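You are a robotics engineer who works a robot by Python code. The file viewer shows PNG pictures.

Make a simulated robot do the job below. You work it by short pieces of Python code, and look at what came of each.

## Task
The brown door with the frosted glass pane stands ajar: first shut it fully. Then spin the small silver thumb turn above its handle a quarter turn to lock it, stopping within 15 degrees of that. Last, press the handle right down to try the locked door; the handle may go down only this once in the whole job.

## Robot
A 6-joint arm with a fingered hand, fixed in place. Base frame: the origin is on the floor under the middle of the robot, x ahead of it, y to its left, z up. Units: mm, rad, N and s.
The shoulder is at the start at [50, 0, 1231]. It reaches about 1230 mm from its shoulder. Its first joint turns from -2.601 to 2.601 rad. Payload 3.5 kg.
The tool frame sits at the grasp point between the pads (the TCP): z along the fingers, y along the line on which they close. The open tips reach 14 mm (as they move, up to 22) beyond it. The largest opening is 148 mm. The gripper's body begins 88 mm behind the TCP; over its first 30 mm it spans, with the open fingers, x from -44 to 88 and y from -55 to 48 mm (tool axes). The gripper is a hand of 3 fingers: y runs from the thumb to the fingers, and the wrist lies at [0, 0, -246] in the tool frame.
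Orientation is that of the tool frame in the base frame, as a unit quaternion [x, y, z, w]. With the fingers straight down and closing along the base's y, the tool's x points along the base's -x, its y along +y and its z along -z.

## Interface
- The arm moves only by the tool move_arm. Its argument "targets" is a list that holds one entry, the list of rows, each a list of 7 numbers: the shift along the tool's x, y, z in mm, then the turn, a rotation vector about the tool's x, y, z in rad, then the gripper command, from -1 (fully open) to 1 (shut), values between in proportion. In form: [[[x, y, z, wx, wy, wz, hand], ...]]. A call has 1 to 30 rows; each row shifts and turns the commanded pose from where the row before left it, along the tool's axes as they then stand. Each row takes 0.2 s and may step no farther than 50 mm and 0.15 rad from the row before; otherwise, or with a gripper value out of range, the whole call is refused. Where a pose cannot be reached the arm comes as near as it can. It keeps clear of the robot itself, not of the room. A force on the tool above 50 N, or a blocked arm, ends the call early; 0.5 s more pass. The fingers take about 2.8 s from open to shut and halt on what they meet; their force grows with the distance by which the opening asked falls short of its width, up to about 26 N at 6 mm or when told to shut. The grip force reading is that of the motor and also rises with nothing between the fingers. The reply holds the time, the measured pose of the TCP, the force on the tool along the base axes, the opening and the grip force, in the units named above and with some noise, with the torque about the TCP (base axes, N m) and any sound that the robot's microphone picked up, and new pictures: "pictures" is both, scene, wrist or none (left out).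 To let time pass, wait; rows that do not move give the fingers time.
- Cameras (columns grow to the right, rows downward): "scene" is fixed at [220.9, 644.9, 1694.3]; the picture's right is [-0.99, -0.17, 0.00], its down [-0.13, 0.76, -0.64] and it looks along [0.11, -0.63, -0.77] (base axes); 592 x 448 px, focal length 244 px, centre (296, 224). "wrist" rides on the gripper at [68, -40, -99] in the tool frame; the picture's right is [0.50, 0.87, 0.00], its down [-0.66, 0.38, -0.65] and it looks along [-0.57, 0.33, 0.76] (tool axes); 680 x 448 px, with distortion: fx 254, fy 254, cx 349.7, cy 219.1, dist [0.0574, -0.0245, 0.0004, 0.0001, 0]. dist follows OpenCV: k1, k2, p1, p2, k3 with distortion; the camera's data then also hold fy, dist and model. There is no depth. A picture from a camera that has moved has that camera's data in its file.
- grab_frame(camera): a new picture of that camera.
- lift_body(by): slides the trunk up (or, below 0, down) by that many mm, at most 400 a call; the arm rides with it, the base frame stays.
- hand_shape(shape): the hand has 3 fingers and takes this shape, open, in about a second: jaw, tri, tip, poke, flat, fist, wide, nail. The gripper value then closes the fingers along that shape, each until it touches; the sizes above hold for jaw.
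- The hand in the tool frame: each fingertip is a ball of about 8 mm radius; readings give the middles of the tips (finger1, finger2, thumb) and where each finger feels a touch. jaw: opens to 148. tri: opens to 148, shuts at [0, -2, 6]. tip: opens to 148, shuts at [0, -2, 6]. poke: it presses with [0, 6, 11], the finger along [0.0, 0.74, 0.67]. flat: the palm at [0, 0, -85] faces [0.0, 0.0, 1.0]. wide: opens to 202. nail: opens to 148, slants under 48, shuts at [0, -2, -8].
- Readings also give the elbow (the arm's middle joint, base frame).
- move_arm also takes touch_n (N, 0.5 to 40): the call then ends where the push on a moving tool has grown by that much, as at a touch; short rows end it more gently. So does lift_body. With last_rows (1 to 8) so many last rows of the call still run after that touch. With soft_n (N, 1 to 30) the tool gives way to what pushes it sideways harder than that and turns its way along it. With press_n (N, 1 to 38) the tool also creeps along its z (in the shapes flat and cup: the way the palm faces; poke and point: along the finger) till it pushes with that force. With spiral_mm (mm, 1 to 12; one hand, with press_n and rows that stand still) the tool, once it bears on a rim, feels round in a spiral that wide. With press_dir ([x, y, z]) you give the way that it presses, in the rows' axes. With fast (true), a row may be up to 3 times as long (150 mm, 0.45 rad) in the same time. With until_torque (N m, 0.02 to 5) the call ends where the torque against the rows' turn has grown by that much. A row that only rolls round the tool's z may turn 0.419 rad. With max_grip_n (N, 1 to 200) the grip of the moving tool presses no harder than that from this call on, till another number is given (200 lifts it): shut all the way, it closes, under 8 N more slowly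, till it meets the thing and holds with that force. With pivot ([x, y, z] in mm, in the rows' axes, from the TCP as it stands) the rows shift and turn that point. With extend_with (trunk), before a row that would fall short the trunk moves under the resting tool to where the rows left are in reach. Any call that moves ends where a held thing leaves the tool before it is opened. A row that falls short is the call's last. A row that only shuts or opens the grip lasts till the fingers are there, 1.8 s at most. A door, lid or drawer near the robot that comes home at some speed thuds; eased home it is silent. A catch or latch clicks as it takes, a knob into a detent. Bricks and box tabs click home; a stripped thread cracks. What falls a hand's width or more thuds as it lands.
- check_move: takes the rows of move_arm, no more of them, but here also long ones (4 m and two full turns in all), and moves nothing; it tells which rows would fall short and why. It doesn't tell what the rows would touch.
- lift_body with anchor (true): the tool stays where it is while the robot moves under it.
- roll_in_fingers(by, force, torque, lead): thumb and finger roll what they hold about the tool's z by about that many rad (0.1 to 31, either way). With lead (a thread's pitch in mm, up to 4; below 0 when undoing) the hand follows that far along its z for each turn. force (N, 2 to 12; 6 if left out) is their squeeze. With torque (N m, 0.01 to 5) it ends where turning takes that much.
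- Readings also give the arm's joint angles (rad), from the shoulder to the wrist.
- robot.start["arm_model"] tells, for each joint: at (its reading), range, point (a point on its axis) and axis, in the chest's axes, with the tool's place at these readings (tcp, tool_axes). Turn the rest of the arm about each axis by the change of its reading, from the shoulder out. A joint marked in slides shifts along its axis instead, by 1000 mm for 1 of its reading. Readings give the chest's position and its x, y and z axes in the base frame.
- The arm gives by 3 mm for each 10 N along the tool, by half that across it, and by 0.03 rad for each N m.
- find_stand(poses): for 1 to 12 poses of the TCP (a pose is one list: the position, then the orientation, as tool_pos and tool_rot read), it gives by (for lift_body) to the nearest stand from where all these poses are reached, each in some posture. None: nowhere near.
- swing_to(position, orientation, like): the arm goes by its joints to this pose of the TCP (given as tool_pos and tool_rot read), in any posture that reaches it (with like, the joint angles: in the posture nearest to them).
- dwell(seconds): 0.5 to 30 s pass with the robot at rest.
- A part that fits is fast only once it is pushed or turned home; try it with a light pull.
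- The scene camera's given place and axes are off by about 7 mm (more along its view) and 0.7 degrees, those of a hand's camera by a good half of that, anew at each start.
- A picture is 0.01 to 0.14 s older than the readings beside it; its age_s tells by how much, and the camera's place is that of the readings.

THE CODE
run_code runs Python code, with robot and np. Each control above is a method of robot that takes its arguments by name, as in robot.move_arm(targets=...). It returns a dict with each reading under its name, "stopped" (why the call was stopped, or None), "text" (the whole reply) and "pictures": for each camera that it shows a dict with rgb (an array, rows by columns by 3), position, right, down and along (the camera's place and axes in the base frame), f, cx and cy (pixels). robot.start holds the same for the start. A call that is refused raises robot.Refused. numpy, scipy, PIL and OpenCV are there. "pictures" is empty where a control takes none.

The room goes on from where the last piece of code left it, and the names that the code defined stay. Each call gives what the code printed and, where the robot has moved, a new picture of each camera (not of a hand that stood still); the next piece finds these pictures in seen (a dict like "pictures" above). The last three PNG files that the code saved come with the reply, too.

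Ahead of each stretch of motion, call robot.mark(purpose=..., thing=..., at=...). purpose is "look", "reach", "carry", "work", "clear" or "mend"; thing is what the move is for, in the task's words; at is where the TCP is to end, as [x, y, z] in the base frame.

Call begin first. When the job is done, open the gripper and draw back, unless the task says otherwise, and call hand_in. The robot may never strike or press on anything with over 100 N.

Request:
begin()

```text
The code runs in /workdir/runs/start0.
t: 0.0
tool_pos: [723.4, 21.8, 985.0]
tool_rot: [0.0, 1.0, 0.0, 0.0]
wrist_force: [0.6, -0.2, 0.4]
wrist_torque: [-0.03, -0.04, 0.01]
finger_gap: 147.9
grasp_force: 0.0
shape: jaw
fingertips: [[71.2, 40.7, 5.2], [-70.9, 40.8, 6.0], [-0.5, -82.3, 6.2]]
joint angles: [-0.031, 0.0, 0.108, 0.126, 0.0, -1.571, -1.539]
elbow: [622.4, 17.2, 1231.5]
trunk travel left (down, up): [-746.0, 224.0]
chest position: [-0.7, 0.1, 1231.3]
chest axes: [[1.0, 0.0, 0.0], [0.0, 1.0, -0.0001], [0.0, 0.0001, 1.0]]
at 0 s; pictures: scene, wrist
```

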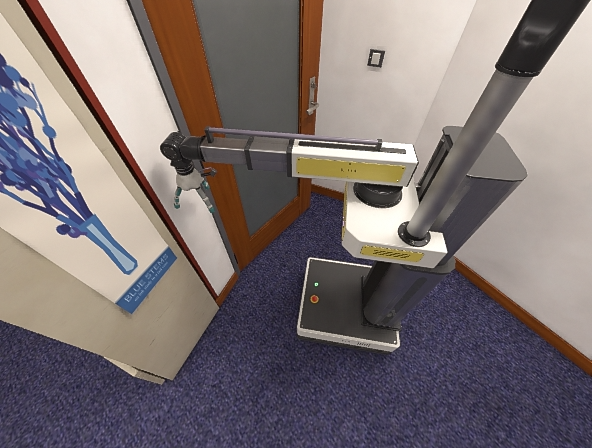

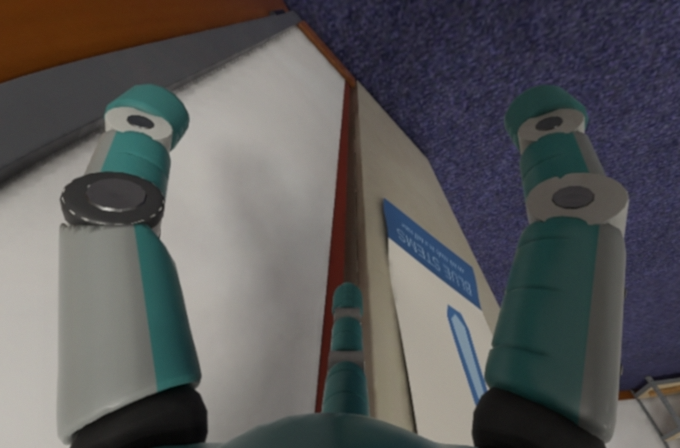

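```python
import numpy as np, cv2, json
from PIL import Image
s=robot.start
print(s.keys())
print(s['arm_model'])
print(s['text'])
for k,p in s['pictures'].items():
    print(k,{a:(b if a!='rgb' else b.shape) for a,b in p.items()})
im=s['pictures']['scene']['rgb']
Image.fromarray(im).resize((592*3,448*3),Image.LANCZOS).save('a.png')
Image.fromarray(im[0:300,120:400]).resize((280*4,300*4),Image.LANCZOS).save('b.png')
Image.fromarray(im[60:130,285:345]).resize((60*14,70*14),Image.BICUBIC).save('c.png')
```

```text
dict_keys(['stopped', 'text', 't', 'tool_pos', 'tool_rot', 'wrist_force', 'wrist_torque', 'finger_gap', 'grasp_force', 'shape', 'fingertips', 'joint angles', 'elbow', 'trunk travel left (down, up)', 'chest position', 'chest axes', 'pictures', 'arm_model'])
{'at': [-0.03142, 0.0, 0.10821, 0.12601, 0.0, -1.5708, -1.53938], 'range': [[-2.56563, 2.56563], [0.0, 0.0], [0.0, 0.27925], [0.0, 0.27925], [-2.86234, 2.86234], [-2.00713, 2.00713], [-3.00197, 3.00197]], 'point': [[50.0, -0.1, -109.9], [50.0, -0.1, 0.1], [478.0, 13.4, 0.1], [624.0, 18.0, 0.1], [624.0, 18.0, 0.1], [723.9, 21.1, 0.1], [724.0, 21.1, -64.9]], 'axis': [[0.0, 0.0001, -1.0], [0.0, 0.0, 0.0], [0.9995, 0.0314, 0.0], [0.9995, 0.0314, 0.0], [0.9995, 0.0314, 0.0], [0.0314, -0.9995, 0.0], [0.0001, 0.0, -1.0]], 'slides': [False, False, True, True, False, False, False], 'tcp': [724.0, 21.1, -245.6], 'tool_axes': [[-1.0, 0.0001, -0.0001], [0.0001, 1.0, 0.0], [0.0001, 0.0, -1.0]]}
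t: 0.0
tool_pos: [723.4, 21.8, 985.0]
tool_rot: [0.0, 1.0, 0.0, 0.0]
wrist_force: [0.6, -0.2, 0.4]
wrist_torque: [-0.03, -0.04, 0.01]
finger_gap: 147.9
grasp_force: 0.0
shape: jaw
fingertips: [[71.2, 40.7, 5.2], [-70.9, 40.8, 6.0], [-0.5, -82.3, 6.2]]
joint angles: [-0.031, 0.0, 0.108, 0.126, 0.0, -1.571, -1.539]
elbow: [622.4, 17.2, 1231.5]
trunk travel left (down, up): [-746.0, 224.0]
chest position: [-0.7, 0.1, 1231.3]
chest axes: [[1.0, 0.0, 0.0], [0.0, 1.0, -0.0001], [0.0, 0.0001, 1.0]]
scene {'position': array([ 220.9,  644.9, 1694.3]), 'right': array([-0.9856, -0.1692,  0.    ]), 'down': array([-0.1305,  0.7598, -0.6369]), 'along': array([ 0.1078, -0.6277, -0.771 ]), 'f': 243.5, 'cx': 296.0, 'cy': 224.0, 'age_s': 0.032, 'rgb': (448, 592, 3)}
wrist {'position': array([ 656.9,  -18.6, 1083.6]), 'right': array([-0.5007,  0.8657, -0.0016]), 'down': array([0.6547, 0.3799, 0.6535]), 'along': array([ 0.5663,  0.3262, -0.757 ]), 'f': 254.0, 'cx': 349.7, 'cy': 219.1, 'fy': 254.0, 'dist': array([ 0.0574, -0.0245,  0.0004,  0.0001,  0.    ]), 'model': 'radial', 'age_s': 0.052, 'rgb': (448, 680, 3)}
at 0 s; pictures: a.png, b.png, c.png
```

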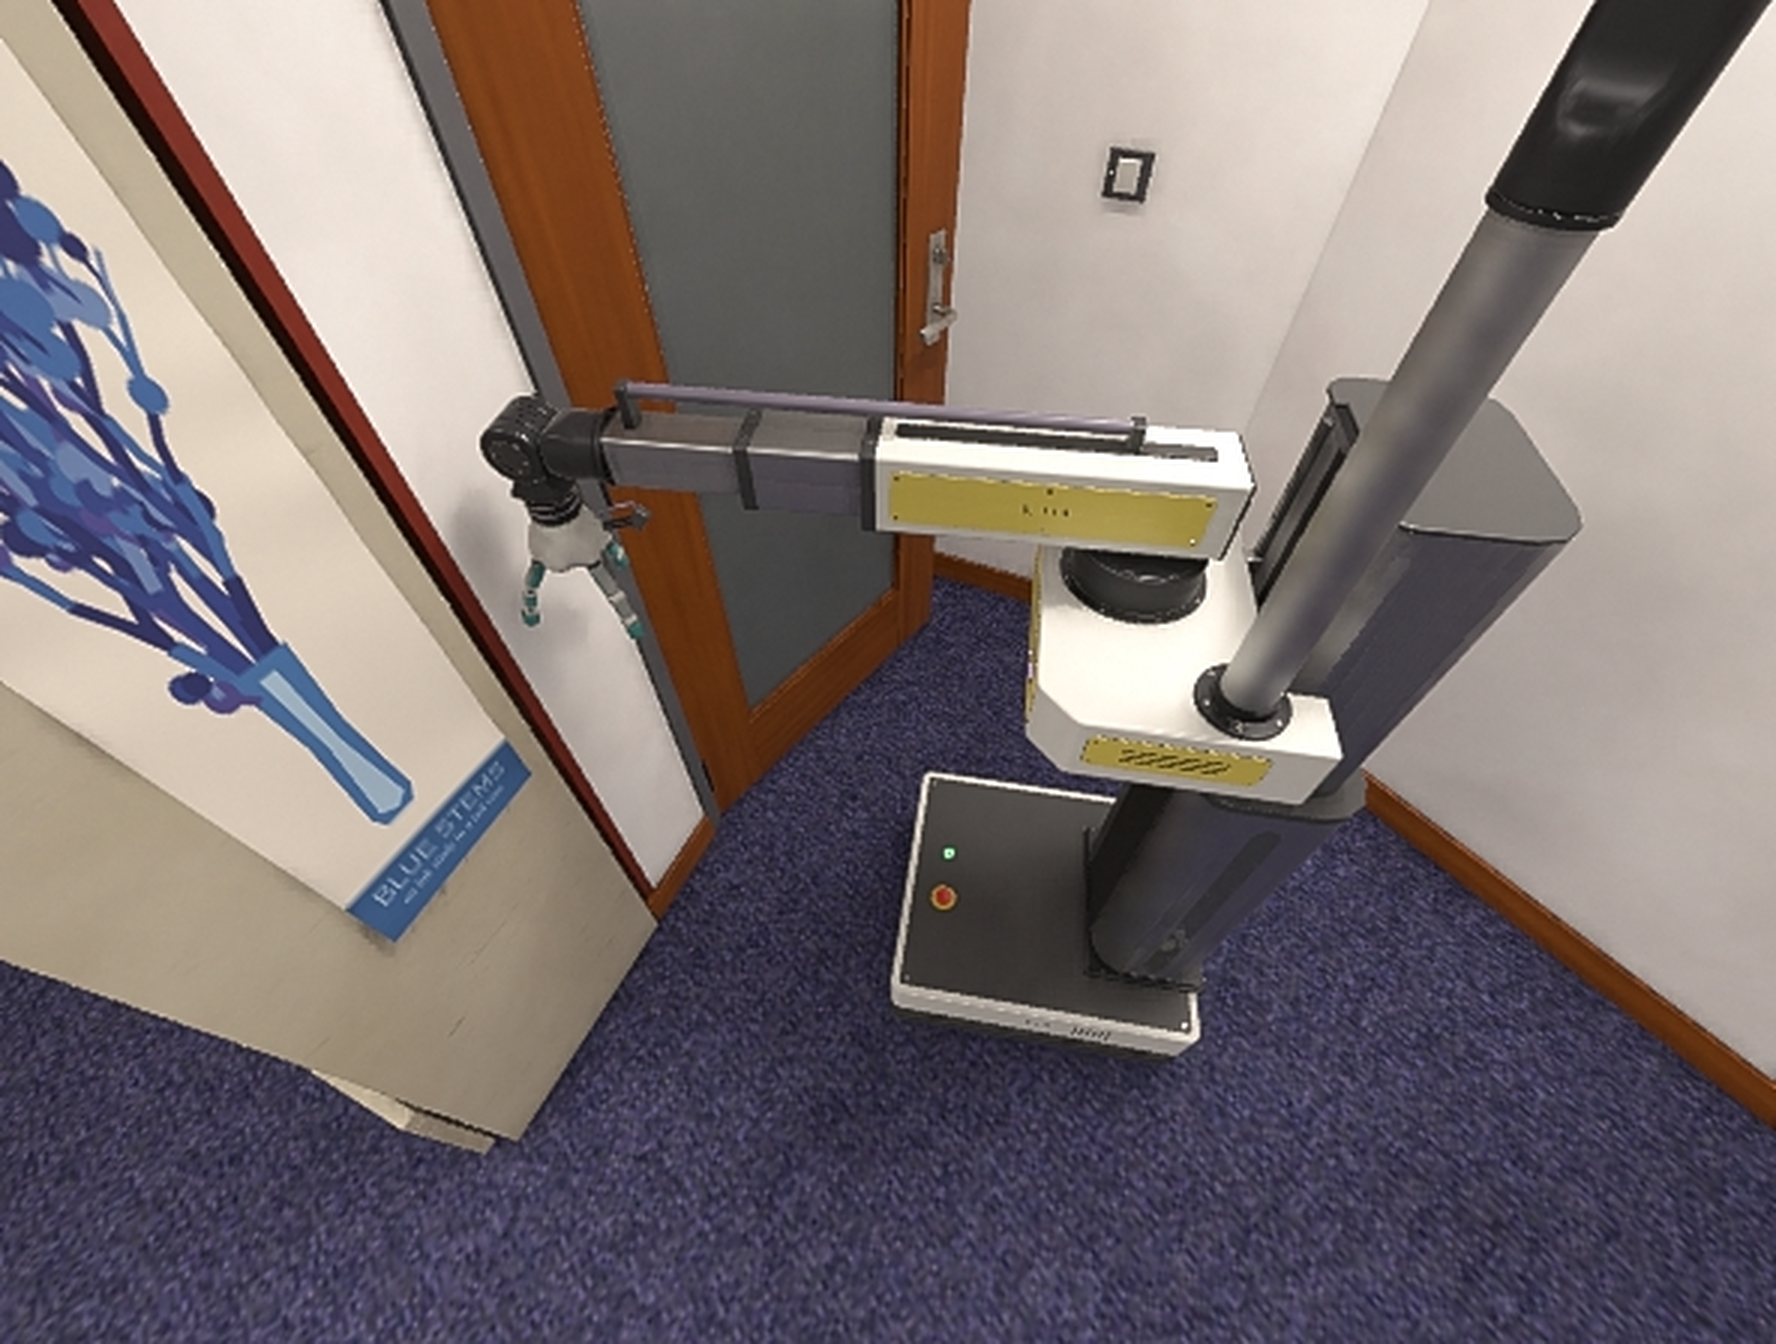

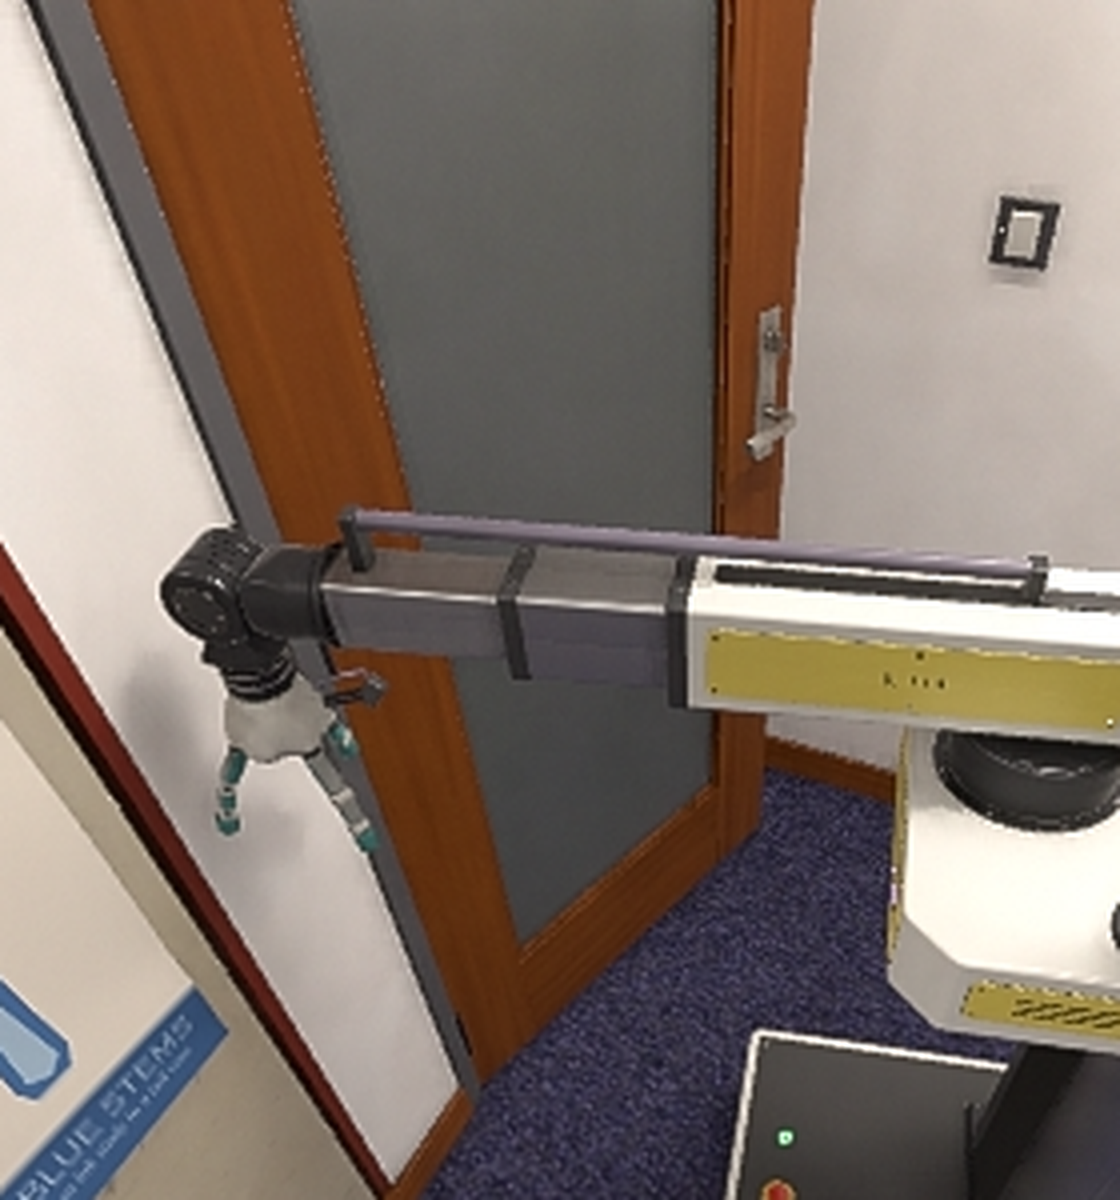

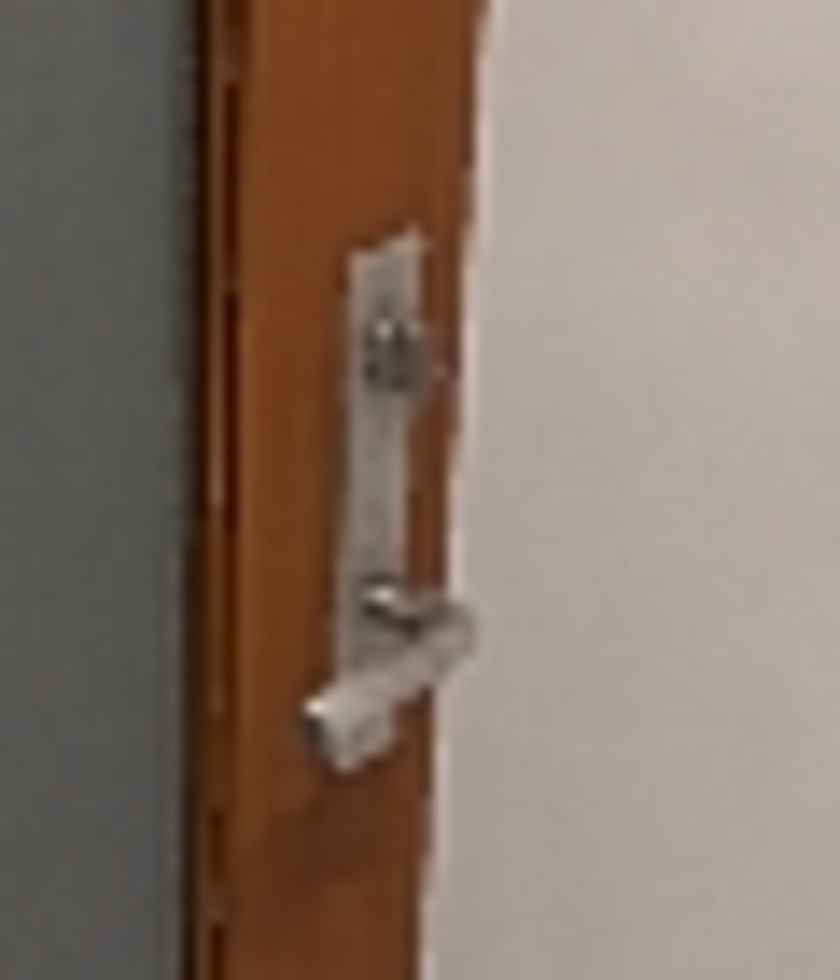

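```python
from scipy.spatial.transform import Rotation as Rot
def ray(p,u,v):
    if 'dist' in p and p['dist'] is not None:
        K=np.array([[p['f'],0,p['cx']],[0,p.get('fy',p['f']),p['cy']],[0,0,1.]])
        x,y=cv2.undistortPoints(np.array([[[u,v]]],float),K,np.array(p['dist'],float))[0,0]
    else:
        x,y=(u-p['cx'])/p['f'],(v-p['cy'])/p['f']
    d=x*np.array(p['right'])+y*np.array(p['down'])+np.array(p['along'])
    return np.array(p['position'],float),d/np.linalg.norm(d)
def hit(p,u,v,pt,n):
    o,d=ray(p,u,v); n=np.array(n,float)
    return o+d*((np.array(pt,float)-o)@n)/(d@n)
def proj(p,X):
    X=np.atleast_2d(np.array(X,float))-p['position']
    c=np.stack([X@p['right'],X@p['down'],X@p['along']],1)
    K=np.array([[p['f'],0,p['cx']],[0,p.get('fy',p['f']),p['cy']],[0,0,1.]])
    dist=np.array(p['dist'],float) if 'dist' in p and p['dist'] is not None else np.zeros(5)
    return cv2.projectPoints(c,np.zeros(3),np.zeros(3),K,dist)[0][:,0]
def crop(p,x0,y0,x1,y1,k,name,grid=0):
    im=p['rgb'] if isinstance(p,dict) else p
    a=np.array(Image.fromarray(im[y0:y1,x0:x1]).resize(((x1-x0)*k,(y1-y0)*k),Image.BICUBIC))
    if grid:
        for x in range((x0//grid+1)*grid,x1,grid):
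            X=int((x-x0+.5)*k); cv2.line(a,(X,0),(X,8),(0,255,0),1); cv2.putText(a,str(x),(X-12,22),0,.45,(0,255,0),1)
            for y in range((y0//grid+1)*grid,y1,grid):
                cv2.circle(a,(X,int((y-y0+.5)*k)),1,(0,255,0),-1)
        for y in range((y0//grid+1)*grid,y1,grid):
            Y=int((y-y0+.5)*k); cv2.line(a,(0,Y),(8,Y),(0,255,0),1); cv2.putText(a,str(y),(10,Y+4),0,.45,(0,255,0),1)
    Image.fromarray(a).save(name)
S0=s['pictures']['scene'];W0=s['pictures']['wrist']
for n,(u,v) in dict(hinge=(722/3,812/3),free=(931/3,617/3),wall1=(657/3,925/3),wall1b=(716/3,832/3),farwall_a=(935/3,578/3),farwall_b=(1030/3,606/3),rw_a=(1367/3,810/3),rw_b=(1775/3,1130/3),cab=(520/3,1140/3),base1=(893/3,1020/3)).items():
    print(n,hit(S0,u-.5,v-.5,[0,0,0],[0,0,1]).round())
crop(S0,200,170,350,320,8,'a.png',10)
crop(W0,150,0,450,150,4,'b.png',20)
```

```text
hinge [ 808. -200.    0.]
free [ 366. -989.    0.]
wall1 [865. 111.   0.]
wall1b [ 805. -143.    0.]
farwall_a [  377. -1172.     0.]
farwall_b [   55. -1093.     0.]
rw_a [-847. -490.   -0.]
rw_b [-1473.   126.     0.]
cab [973. 563.   0.]
base1 [286. 222.   0.]
at 0 s; pictures: a.png, b.png
```

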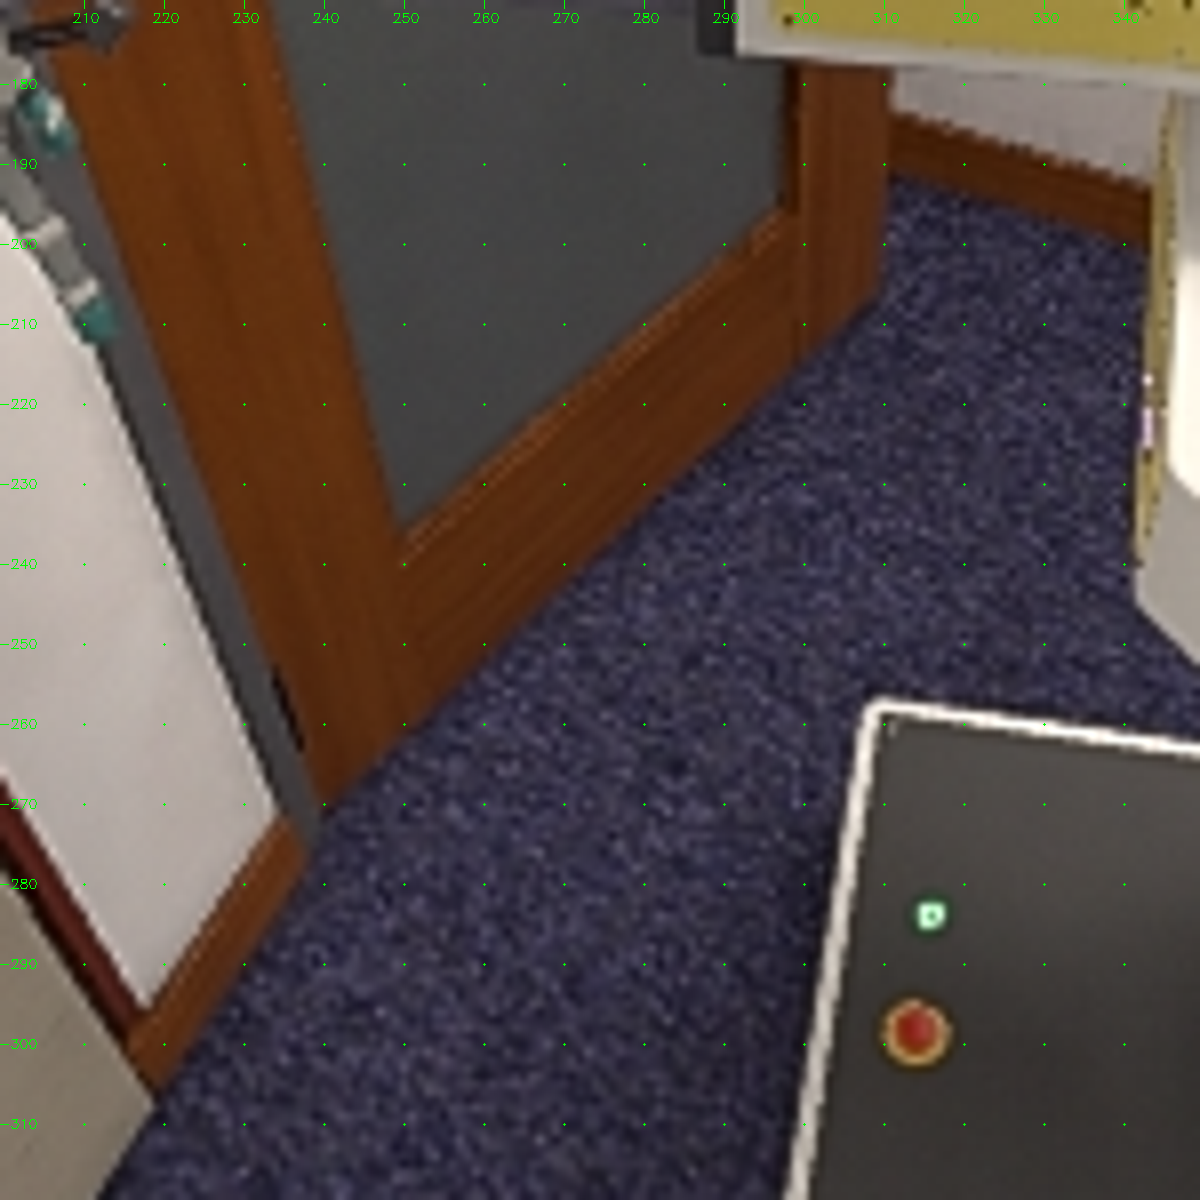

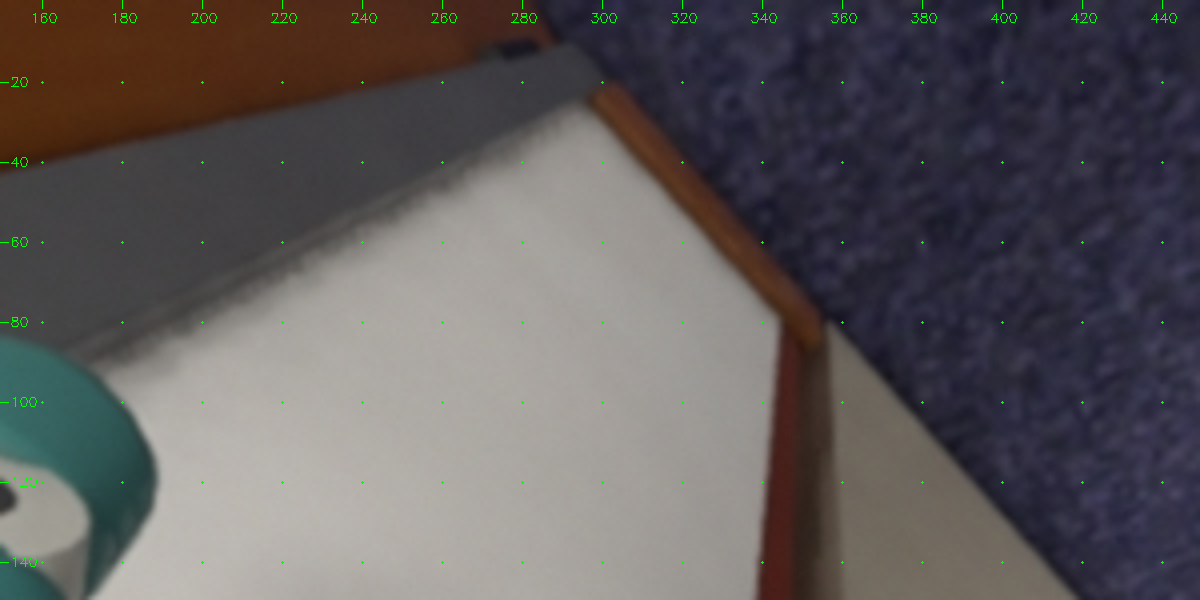

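```python
pts=[(240,271),(250,261.3),(270,242.5),(290,223.8),(300,214.8),(309.3,206)]
P=np.array([hit(S0,u,v,[0,0,8],[0,0,1]) for u,v in pts]);print(P.round())
P2=np.array([hit(S0,u,v,[0,0,0],[0,0,1]) for u,v in [(219.5,306),(228,292),(237.5,277.5),(239.5,272),(520/3-.5,1140/3-.5)]]);print(P2.round())
P3=np.array([hit(W0,u,v,[0,0,0],[0,0,1]) for u,v in [(356,80),(330,49),(305,20),(294,11),(284,0),(420,150)]]);print(P3.round())
H=P[0].copy();dd=P[-1]-P[0];dd/=np.linalg.norm(dd);n0=np.array([dd[1],-dd[0],0]);print(dd,n0,np.degrees(np.arctan2(-dd[0],-dd[1])))
for n,(u,v),off in [('plate TL',(285+350/14-.5,60+255/14-.5),3),('plate TR',(285+420/14-.5,60+232/14-.5),3),('turn',(285+395/14-.5,60+352/14-.5),15),('hub',(285+378/14-.5,60+598/14-.5),5),('knee',(285+455/14-.5,60+625/14-.5),55),('tip',(285+318/14-.5,60+718/14-.5),55),('edge',(285+455/14-.5,60+400/14-.5),0),('edge top',(323,1),0),('glassR',(299,100),0),('glassL',(212,90),0)]:
    X=hit(S0,u,v,H+n0*off,n0);print(n,X.round(),round((X-H)@dd))
```

```text
[[ 804. -189.    8.]
 [ 753. -286.    8.]
 [ 639. -491.    8.]
 [ 510. -721.    8.]
 [ 439. -843.    8.]
 [ 369. -970.    8.]]
[[ 863.   97.    0.]
 [ 840.  -13.    0.]
 [ 808. -136.    0.]
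 [ 808. -184.    0.]
 [ 973.  563.    0.]]
[[ 853.  120.    0.]
 [ 816.   -9.    0.]
 [ 788. -116.    0.]
 [ 785. -156.    0.]
 [ 776. -193.    0.]
 [ 949.  517.    0.]]
[-0.4870338  -0.87338312  0.        ] [-0.87338312  0.4870338   0.        ] 29.145807382170695
plate TL [ 406. -897. 1147.] 812
plate TR [ 382. -940. 1142.] 861
turn [ 387. -907. 1107.] 830
hub [ 391. -921.  999.] 841
knee [ 352. -887. 1005.] 830
tip [ 401. -800. 1000.] 730
edge [ 366. -975. 1063.] 900
edge top [ 364. -979. 1467.] 905
glassR [ 454. -817. 1052.] 719
glassL [ 730. -322. 1282.] 153
at 0 s; pictures: none, as the robot has not moved
```

```python
AM=s['arm_model']; q0=np.array(AM['at'])
def fk(q,chest=(-0.7,0.1,1231.3)):
    R=np.eye(3);t=np.zeros(3)
    for i in range(7):
        a=np.array(AM['axis'][i],float);d=q[i]-q0[i]
        if np.linalg.norm(a)<.5: continue
        a/=np.linalg.norm(a)
        if AM['slides'][i]: Ri=np.eye(3);ti=a*d*1000
        else:
            Ri=Rot.from_rotvec(a*d).as_matrix();p=np.array(AM['point'][i]);ti=p-Ri@p
        t=R@ti+t;R=R@Ri
    Rt=Rot.from_matrix(R@np.array(AM['tool_axes']).T).as_matrix()
    return R@np.array(AM['tcp'])+t+np.array(chest),Rt
def pose(r): return np.array(r['tool_pos'],float),Rot.from_quat(r['tool_rot']).as_matrix()
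def rows_from(poses,grips):
    out=[]
    for k in range(1,len(poses)):
        (p0,R0),(p1,R1)=poses[k-1],poses[k]
        g=grips[k-1] if hasattr(grips,'__len__') else grips
        out.append([*map(float,R0.T@(p1-p0)),*map(float,Rot.from_matrix(R0.T@R1).as_rotvec()),float(g)])
    return out
def stat(rows):
    a=np.array(rows);print(len(rows),'rows; max step',np.linalg.norm(a[:,:3],axis=1).max().round(1),'max turn',np.linalg.norm(a[:,3:6],axis=1).max().round(3))
def frame(z,xhint=(0,0,1)):
    z=np.array(z,float);z/=np.linalg.norm(z);x=np.array(xhint,float);x-=z*(x@z);x/=np.linalg.norm(x);return np.stack([x,np.cross(z,x),z],1)
def show(r):
    print(r['text'])
H=np.array([800.,-190,0]);wd=np.array([-.23,-.973,0]);wn=np.array([-.973,.23,0])
tcp1=H+810*dd+140*n0;tcp1[2]=1231.3
w1=tcp1+246*n0
r1=np.hypot(w1[0]-49.3,w1[1]);a1=np.arctan2(w1[1],w1[0]-49.3);at=np.arctan2(-n0[1],-n0[0])
print(tcp1,w1,r1,a1,at)
e0=q0[2]+q0[3];e1=e0+(r1-674.2)/1000
def sm(x): x=np.clip(x,0,1);return x*x*(3-2*x)
def qpath(u):
    e=e0+(e1-e0)*sm((u-.3)/.7)-0.13*np.sin(np.pi*u)**1.0
    q=q0.copy();q[0]=q0[0]+(-a1-q0[0])*u;q[2]=q[3]=e/2
    q[4]=np.pi/2*u;q[5]=q0[5]+(-(at-a1)-q0[5])*u;q[6]=q0[6]*(1-u)
    return q
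N=30
v=np.minimum(np.minimum(np.arange(1,N+1)/4,1),np.arange(N,0,-1)/4);U=np.r_[0,np.cumsum(v)/v.sum()]
poses=[fk(qpath(u)) for u in U]
hp=np.array([[79,49,14],[-79,49,14],[0,-90,14],[88,-55,-88],[88,48,-88],[-44,-55,-88],[-44,48,-88],[90,-60,-120],[0,0,-246]])
for u,(p,R) in zip(U,poses):
    X=p+hp@R.T
    print(round(u,2),p.round(),R[:,2].round(2),'wall',((X-H)@wn).min().round(),'door',((X-H)@n0).min().round())
print(poses[-1][1].round(2))
rows=rows_from(poses,-1);stat(rows)
print(robot.check_move(targets=[rows])['text'])
for dz in (20,40,60,100): print(dz,robot.check_move(targets=[[[0,0,dz,0,0,0,-1]]])['text'])
```

```text
[ 283.2289873  -829.25559867 1231.3       ] [  68.37673886 -709.44528467 1231.3       ] 709.7017217860807 -1.543913149986174 -0.5086903019709479
0.0 [723.  21. 986.] [ 0. -0. -1.] wall 58.0 door 105.0
0.01 [721.  15. 986.] [ 0.    0.01 -1.  ] wall 57.0 door 104.0
0.03 [716.   3. 986.] [ 0.02  0.04 -1.  ] wall 55.0 door 104.0
0.06 [709. -16. 987.] [ 0.03  0.09 -1.  ] wall 53.0 door 104.0
0.09 [698. -39. 989.] [ 0.07  0.14 -0.99] wall 52.0 door 96.0
0.13 [688. -61. 991.] [ 0.1   0.19 -0.98] wall 52.0 door 87.0
0.17 [678. -83. 995.] [ 0.15  0.23 -0.96] wall 53.0 door 78.0
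0.2 [ 669. -104. 1000.] [ 0.19  0.27 -0.94] wall 55.0 door 71.0
0.24 [ 660. -126. 1005.] [ 0.25  0.3  -0.92] wall 57.0 door 64.0
0.28 [ 651. -147. 1011.] [ 0.3   0.33 -0.9 ] wall 61.0 door 58.0
0.31 [ 643. -169. 1018.] [ 0.36  0.34 -0.87] wall 65.0 door 53.0
0.35 [ 637. -192. 1026.] [ 0.42  0.35 -0.84] wall 70.0 door 48.0
0.39 [ 630. -217. 1034.] [ 0.48  0.36 -0.8 ] wall 74.0 door 43.0
0.43 [ 624. -243. 1044.] [ 0.54  0.35 -0.76] wall 79.0 door 37.0
0.46 [ 619. -271. 1053.] [ 0.6   0.34 -0.72] wall 84.0 door 32.0
0.5 [ 613. -301. 1064.] [ 0.66  0.31 -0.68] wall 90.0 door 27.0
0.54 [ 606. -333. 1075.] [ 0.72  0.29 -0.64] wall 97.0 door 23.0
0.57 [ 598. -368. 1086.] [ 0.77  0.25 -0.59] wall 104.0 door 20.0
0.61 [ 588. -405. 1098.] [ 0.81  0.2  -0.54] wall 113.0 door 17.0
0.65 [ 576. -443. 1110.] [ 0.86  0.15 -0.49] wall 115.0 door 16.0
0.69 [ 561. -483. 1122.] [ 0.89  0.1  -0.44] wall 119.0 door 16.0
0.72 [ 543. -525. 1135.] [ 0.92  0.04 -0.39] wall 127.0 door 18.0
0.76 [ 522. -568. 1148.] [ 0.94 -0.03 -0.34] wall 140.0 door 18.0
0.8 [ 497. -611. 1161.] [ 0.95 -0.09 -0.29] wall 158.0 door 20.0
0.83 [ 467. -654. 1174.] [ 0.96 -0.17 -0.23] wall 181.0 door 26.0
0.87 [ 434. -696. 1187.] [ 0.95 -0.24 -0.18] wall 210.0 door 38.0
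0.91 [ 396. -737. 1200.] [ 0.94 -0.31 -0.13] wall 245.0 door 56.0
0.94 [ 354. -776. 1213.] [ 0.92 -0.38 -0.08] wall 272.0 door 79.0
0.97 [ 320. -804. 1222.] [ 0.9  -0.44 -0.04] wall 293.0 door 101.0
0.99 [ 295. -821. 1228.] [ 0.88 -0.47 -0.01] wall 309.0 door 117.0
1.0 [ 283. -829. 1231.] [ 0.87 -0.49 -0.  ] wall 318.0 door 126.0
[[ 0.   -0.49  0.87]
 [-0.   -0.87 -0.49]
 [ 1.   -0.   -0.  ]]
30 rows; max step 58.8 max turn 0.136
every row is in reach
fingertips at the last pose, as now bent (base frame): [[269.0, -868.0, 1302.0], [269.0, -868.0, 1160.0], [329.0, -761.0, 1231.0]]
20 would fall short: row 1 (row 1: the arm can't take that pose from this posture; short by 20.0 mm and 0.0 rad; no clear posture reaches the last pose from here; with extend_with the robot looks for a place from which the rows are in reach)
fingertips at the last pose, as now bent (base frame): [[653.0, 62.0, 959.0], [795.0, 62.0, 959.0], [724.0, -61.0, 959.0]]
40 would fall short: row 1 (row 1: the arm can't take that pose from this posture; short by 40.0 mm and 0.0 rad; no clear posture reaches the last pose from here; with extend_with the robot looks for a place from which the rows are in reach)
fingertips at the last pose, as now bent (base frame): [[653.0, 62.0, 939.0], [795.0, 62.0, 939.0], [724.0, -61.0, 939.0]]
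60 would fall short: row 1 (row 1: the arm can't take that pose from this posture; short by 60.0 mm and 0.0 rad; no clear posture reaches the last pose from here; with extend_with the robot looks for a place from which the rows are in reach)
fingertips at the last pose, as now bent (base frame): [[653.0, 62.0, 919.0], [795.0, 62.0, 919.0], [724.0, -61.0, 919.0]]
100 would fall short: row 1 (row 1: the arm can't take that pose from this posture; short by 100.0 mm and 0.0 rad; the last pose is in reach with the trunk moved by -100.0 mm; with extend_with the robot looks for a place from which the rows are in reach)
fingertips at the last pose, as now bent (base frame): [[653.0, 62.0, 879.0], [795.0, 62.0, 879.0], [724.0, -61.0, 879.0]]
at 0 s; pictures: scene, wrist
```

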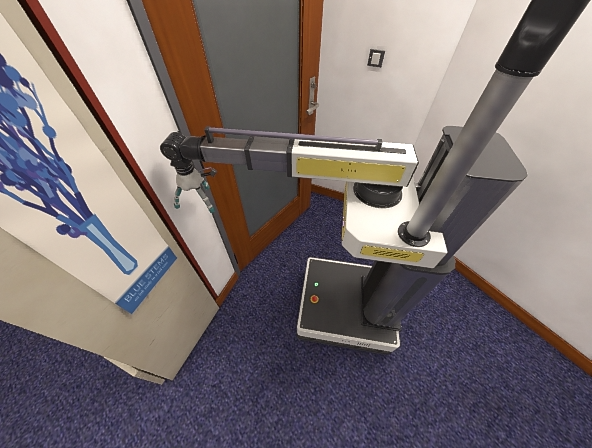

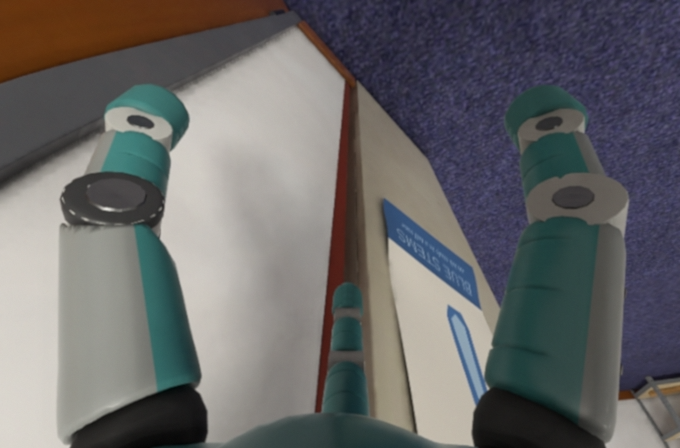

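```python
def qpath(u):
    e=e0+(e1-e0)*sm((u-.5)/.5)-0.2*np.sin(np.pi*u**1.0)
    q=q0.copy();q[0]=q0[0]+(-a1-q0[0])*(u+0.07*np.sin(np.pi*u));q[2]=q[3]=e/2
    q[4]=np.pi/2*u;q[5]=q0[5]+(-(at-a1)-q0[5])*u**1.5;q[6]=q0[6]*(1-u)
    return q
def resample(f,N,ramp=3,ms=50,mr=.15):
    uu=np.linspace(0,1,400);ps=[f(u) for u in uu]
    c=np.r_[0,np.cumsum([max(np.linalg.norm(b[0]-a[0])/ms,Rot.from_matrix(a[1].T@b[1]).magnitude()/mr) for a,b in zip(ps,ps[1:])])]
    v=np.minimum(np.minimum(np.arange(1,N+1)/ramp,1),np.arange(N,0,-1)/ramp);C=np.r_[0,np.cumsum(v)/v.sum()]*c[-1]
    return [f(u) for u in np.interp(C,c,uu)]
poses=resample(lambda u:fk(qpath(u)),30)
for (p,R) in poses:
    X=p+hp@R.T
    print(p.round(),R[:,2].round(2),'wall',((X-H)@wn).min().round(),'door',((X-H)@n0).min().round(),'wrist r',np.hypot(X[-1,0]-50,X[-1,1]).round())
rows=rows_from(poses,-1);stat(rows)
print(robot.check_move(targets=[rows])['text'])
```

```text
[723.  21. 986.] [ 0. -0. -1.] wall 58.0 door 105.0 wrist r 674.0
[716.  10. 986.] [ 0.    0.02 -1.  ] wall 59.0 door 106.0 wrist r 666.0
[702. -11. 986.] [ 0.01  0.06 -1.  ] wall 63.0 door 110.0 wrist r 651.0
[680. -40. 987.] [ 0.02  0.11 -0.99] wall 71.0 door 114.0 wrist r 628.0
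[659. -67. 989.] [ 0.05  0.16 -0.99] wall 80.0 door 112.0 wrist r 606.0
[638. -91. 992.] [ 0.08  0.21 -0.97] wall 91.0 door 111.0 wrist r 585.0
[ 619. -113.  996.] [ 0.13  0.25 -0.96] wall 102.0 door 112.0 wrist r 565.0
[ 601. -133. 1000.] [ 0.18  0.29 -0.94] wall 113.0 door 113.0 wrist r 547.0
[ 584. -152. 1006.] [ 0.23  0.32 -0.92] wall 125.0 door 115.0 wrist r 530.0
[ 569. -170. 1012.] [ 0.29  0.34 -0.89] wall 137.0 door 117.0 wrist r 515.0
[ 556. -189. 1019.] [ 0.35  0.36 -0.87] wall 148.0 door 120.0 wrist r 502.0
[ 545. -207. 1027.] [ 0.42  0.36 -0.83] wall 159.0 door 121.0 wrist r 491.0
[ 536. -227. 1035.] [ 0.49  0.36 -0.8 ] wall 169.0 door 122.0 wrist r 483.0
[ 527. -249. 1044.] [ 0.55  0.34 -0.76] wall 178.0 door 123.0 wrist r 477.0
[ 520. -272. 1055.] [ 0.62  0.32 -0.72] wall 187.0 door 122.0 wrist r 474.0
[ 514. -298. 1066.] [ 0.68  0.29 -0.67] wall 195.0 door 121.0 wrist r 474.0
[ 508. -327. 1077.] [ 0.74  0.25 -0.63] wall 202.0 door 118.0 wrist r 478.0
[ 502. -360. 1089.] [ 0.79  0.21 -0.58] wall 206.0 door 114.0 wrist r 486.0
[ 495. -397. 1102.] [ 0.84  0.16 -0.53] wall 201.0 door 109.0 wrist r 497.0
[ 487. -438. 1116.] [ 0.88  0.1  -0.47] wall 198.0 door 104.0 wrist r 512.0
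[ 477. -481. 1129.] [ 0.91  0.04 -0.42] wall 199.0 door 99.0 wrist r 530.0
[ 464. -523. 1142.] [ 0.93 -0.03 -0.36] wall 204.0 door 88.0 wrist r 549.0
[ 450. -566. 1155.] [ 0.95 -0.09 -0.31] wall 211.0 door 81.0 wrist r 569.0
[ 433. -607. 1167.] [ 0.95 -0.15 -0.26] wall 223.0 door 77.0 wrist r 590.0
[ 414. -647. 1178.] [ 0.95 -0.21 -0.22] wall 237.0 door 77.0 wrist r 610.0
[ 393. -687. 1190.] [ 0.95 -0.27 -0.17] wall 254.0 door 80.0 wrist r 631.0
[ 369. -725. 1201.] [ 0.94 -0.32 -0.13] wall 275.0 door 86.0 wrist r 651.0
[ 343. -762. 1211.] [ 0.92 -0.38 -0.08] wall 287.0 door 96.0 wrist r 671.0
[ 314. -796. 1221.] [ 0.9  -0.43 -0.04] wall 301.0 door 109.0 wrist r 691.0
[ 294. -819. 1228.] [ 0.88 -0.47 -0.01] wall 312.0 door 120.0 wrist r 703.0
[ 283. -829. 1231.] [ 0.87 -0.49 -0.  ] wall 318.0 door 126.0 wrist r 710.0
30 rows; max step 46.2 max turn 0.139
every row is in reach
fingertips at the last pose, as now bent (base frame): [[269.0, -868.0, 1302.0], [269.0, -868.0, 1160.0], [329.0, -761.0, 1231.0]]
at 0 s; pictures: scene, wrist
```

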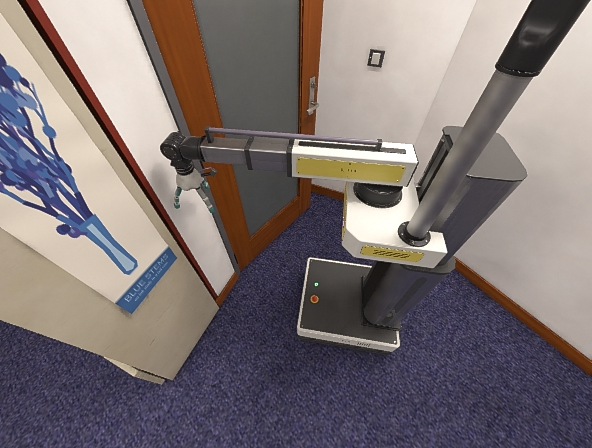

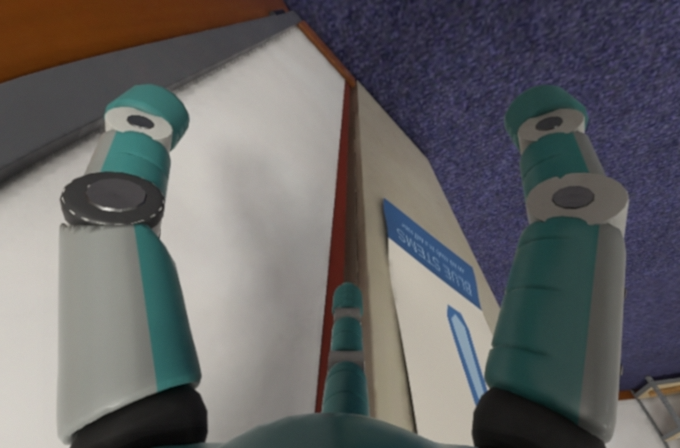

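```python
rows=rows_from(poses,np.linspace(-1,0,30))
robot.mark(purpose='reach',thing='brown door',at=[float(x) for x in poses[-1][0]])
r=robot.move_arm(targets=[rows],pictures='both');show(r)
cmd=poses[-1]
W1=robot.grab_frame(camera='wrist')['pictures']['wrist'];S1=r['pictures']['scene']
crop(W1,0,0,680,448,2,'a.png',40)
```

```text
t: 6.6
tool_pos: [283.9, -828.4, 1232.1]
tool_rot: [0.684, -0.179, 0.684, 0.178]
wrist_force: [-0.6, -0.4, -0.1]
wrist_torque: [0.0, 0.03, 0.02]
finger_gap: 74.1
grasp_force: 0.1
shape: jaw
fingertips: [[37.9, 21.5, 5.9], [-38.9, 22.9, 5.7], [-0.2, -44.3, 6.3]]
joint angles: [1.543, 0.0, 0.127, 0.141, 1.571, -1.035, 0.003]
elbow: [68.6, -610.4, 1230.6]
joints allow a turn about the tool's z of: [2.967, -2.967]
trunk travel left (down, up): [-746.0, 224.0]
chest position: [-0.7, -0.0, 1231.8]
chest axes: [[1.0, 0.0, 0.0], [0.0, 1.0, 0.0], [0.0, 0.0, 1.0]]
at 7 s; pictures: scene, wrist, a.png
```

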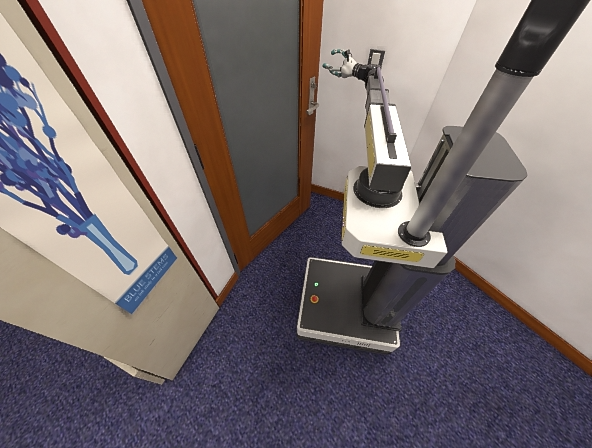

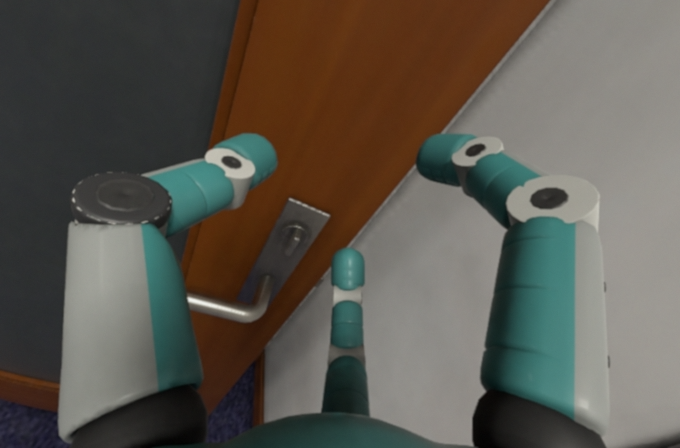

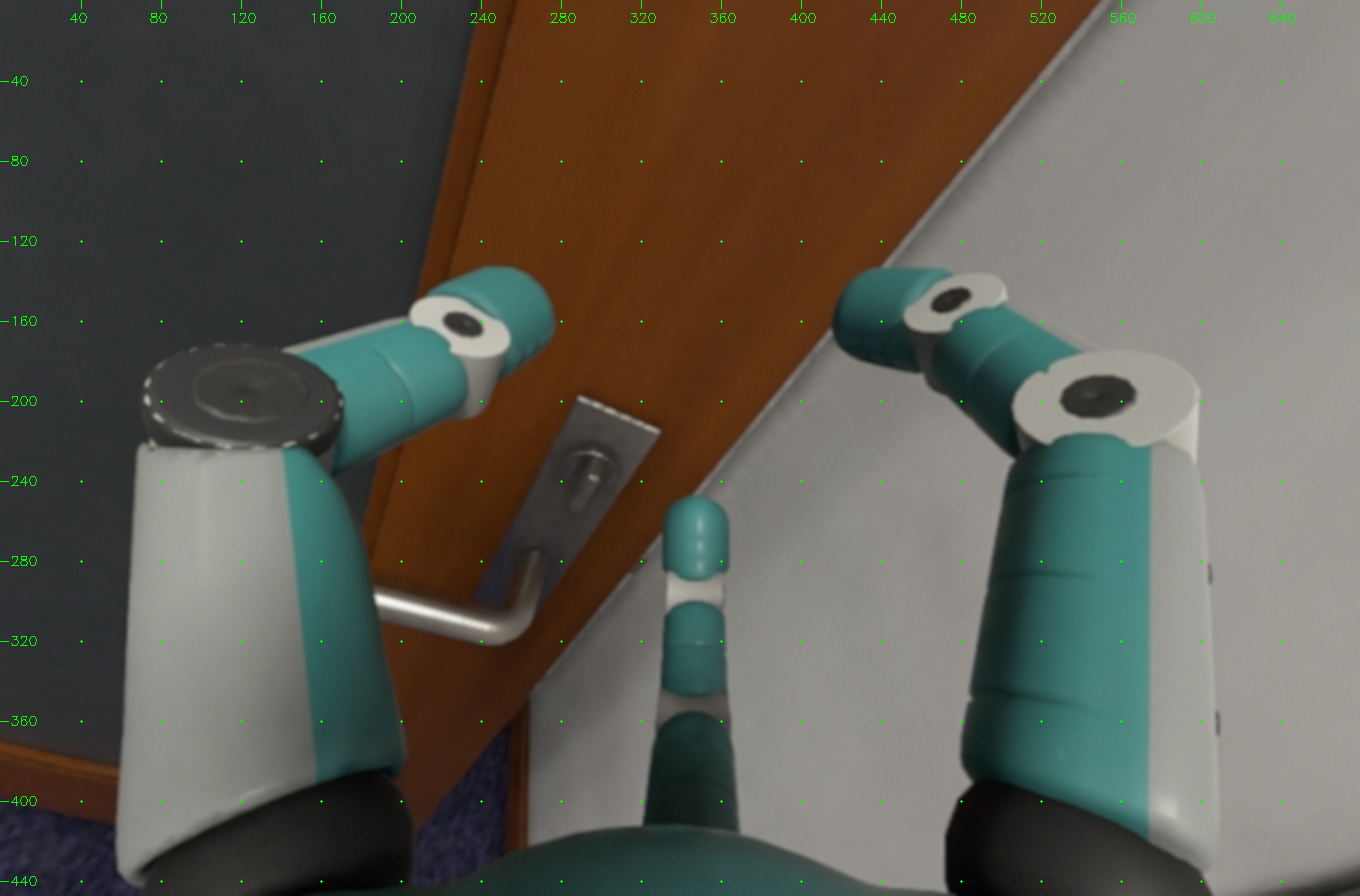

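```python
def tri(obs):
    A=np.zeros((3,3));b=np.zeros(3);rs=[]
    for p,u,v in obs:
        o,d=ray(p,u,v);M=np.eye(3)-np.outer(d,d);A+=M;b+=M@o;rs.append((o,M))
    X=np.linalg.solve(A,b);return X,[round(float(np.linalg.norm(M@(X-o))),1) for o,M in rs]
def avg(cam,n=6):
    ps=[robot.grab_frame(camera=cam)['pictures'][cam] for _ in range(n)]
    p=dict(ps[-1]);p['rgb']=np.mean([q['rgb'].astype(float) for q in ps],0).round().astype(np.uint8)
    for k in ('position','right','down','along'): p[k]=np.mean([q[k] for q in ps],0)
    return p
W1=avg('wrist');S1=avg('scene')
for n,a,b in [('TL',(309.5,77.7),(289,197.5)),('TR',(314.5,76),(329.5,215)),('turn',(312.7,84.6),(294,240)),('hub',(311.5,102.2),(267,279)),('knee',(317,104.1),(252,314))]:
    X,e=tri([(S0,*a),(W1,*b)]);print(n,X.round(),e,'s',round((X-H)@dd),'n',round((X-H)@n0))
crop(W1,220,180,350,330,8,'a.png',10)
crop(S1,290,30,400,130,10,'b.png',10)
p,R=pose(r)
for t in r['fingertips']: print(proj(S1,p+R@np.array(t)),proj(W1,p+R@np.array(t)))
```

```text
TL [ 397. -872. 1146.] [11.7, 11.7] s 792 n 20
TR [ 373. -912. 1144.] [10.0, 10.0] s 838 n 21
turn [ 375. -885. 1106.] [13.4, 13.4] s 814 n 33
hub [ 379. -886. 1009.] [8.7, 8.7] s 813 n 28
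knee [ 339. -856. 1014.] [11.1, 11.1] s 806 n 78
[[333.55655585  56.8213374 ]] [[433.56803845 161.65560806]]
[[332.05222282  73.14827902]] [[350.41011376 259.78730911]]
[[325.63847895  68.59161007]] [[264.09874871 161.58705102]]
at 7 s; pictures: a.png, b.png
```

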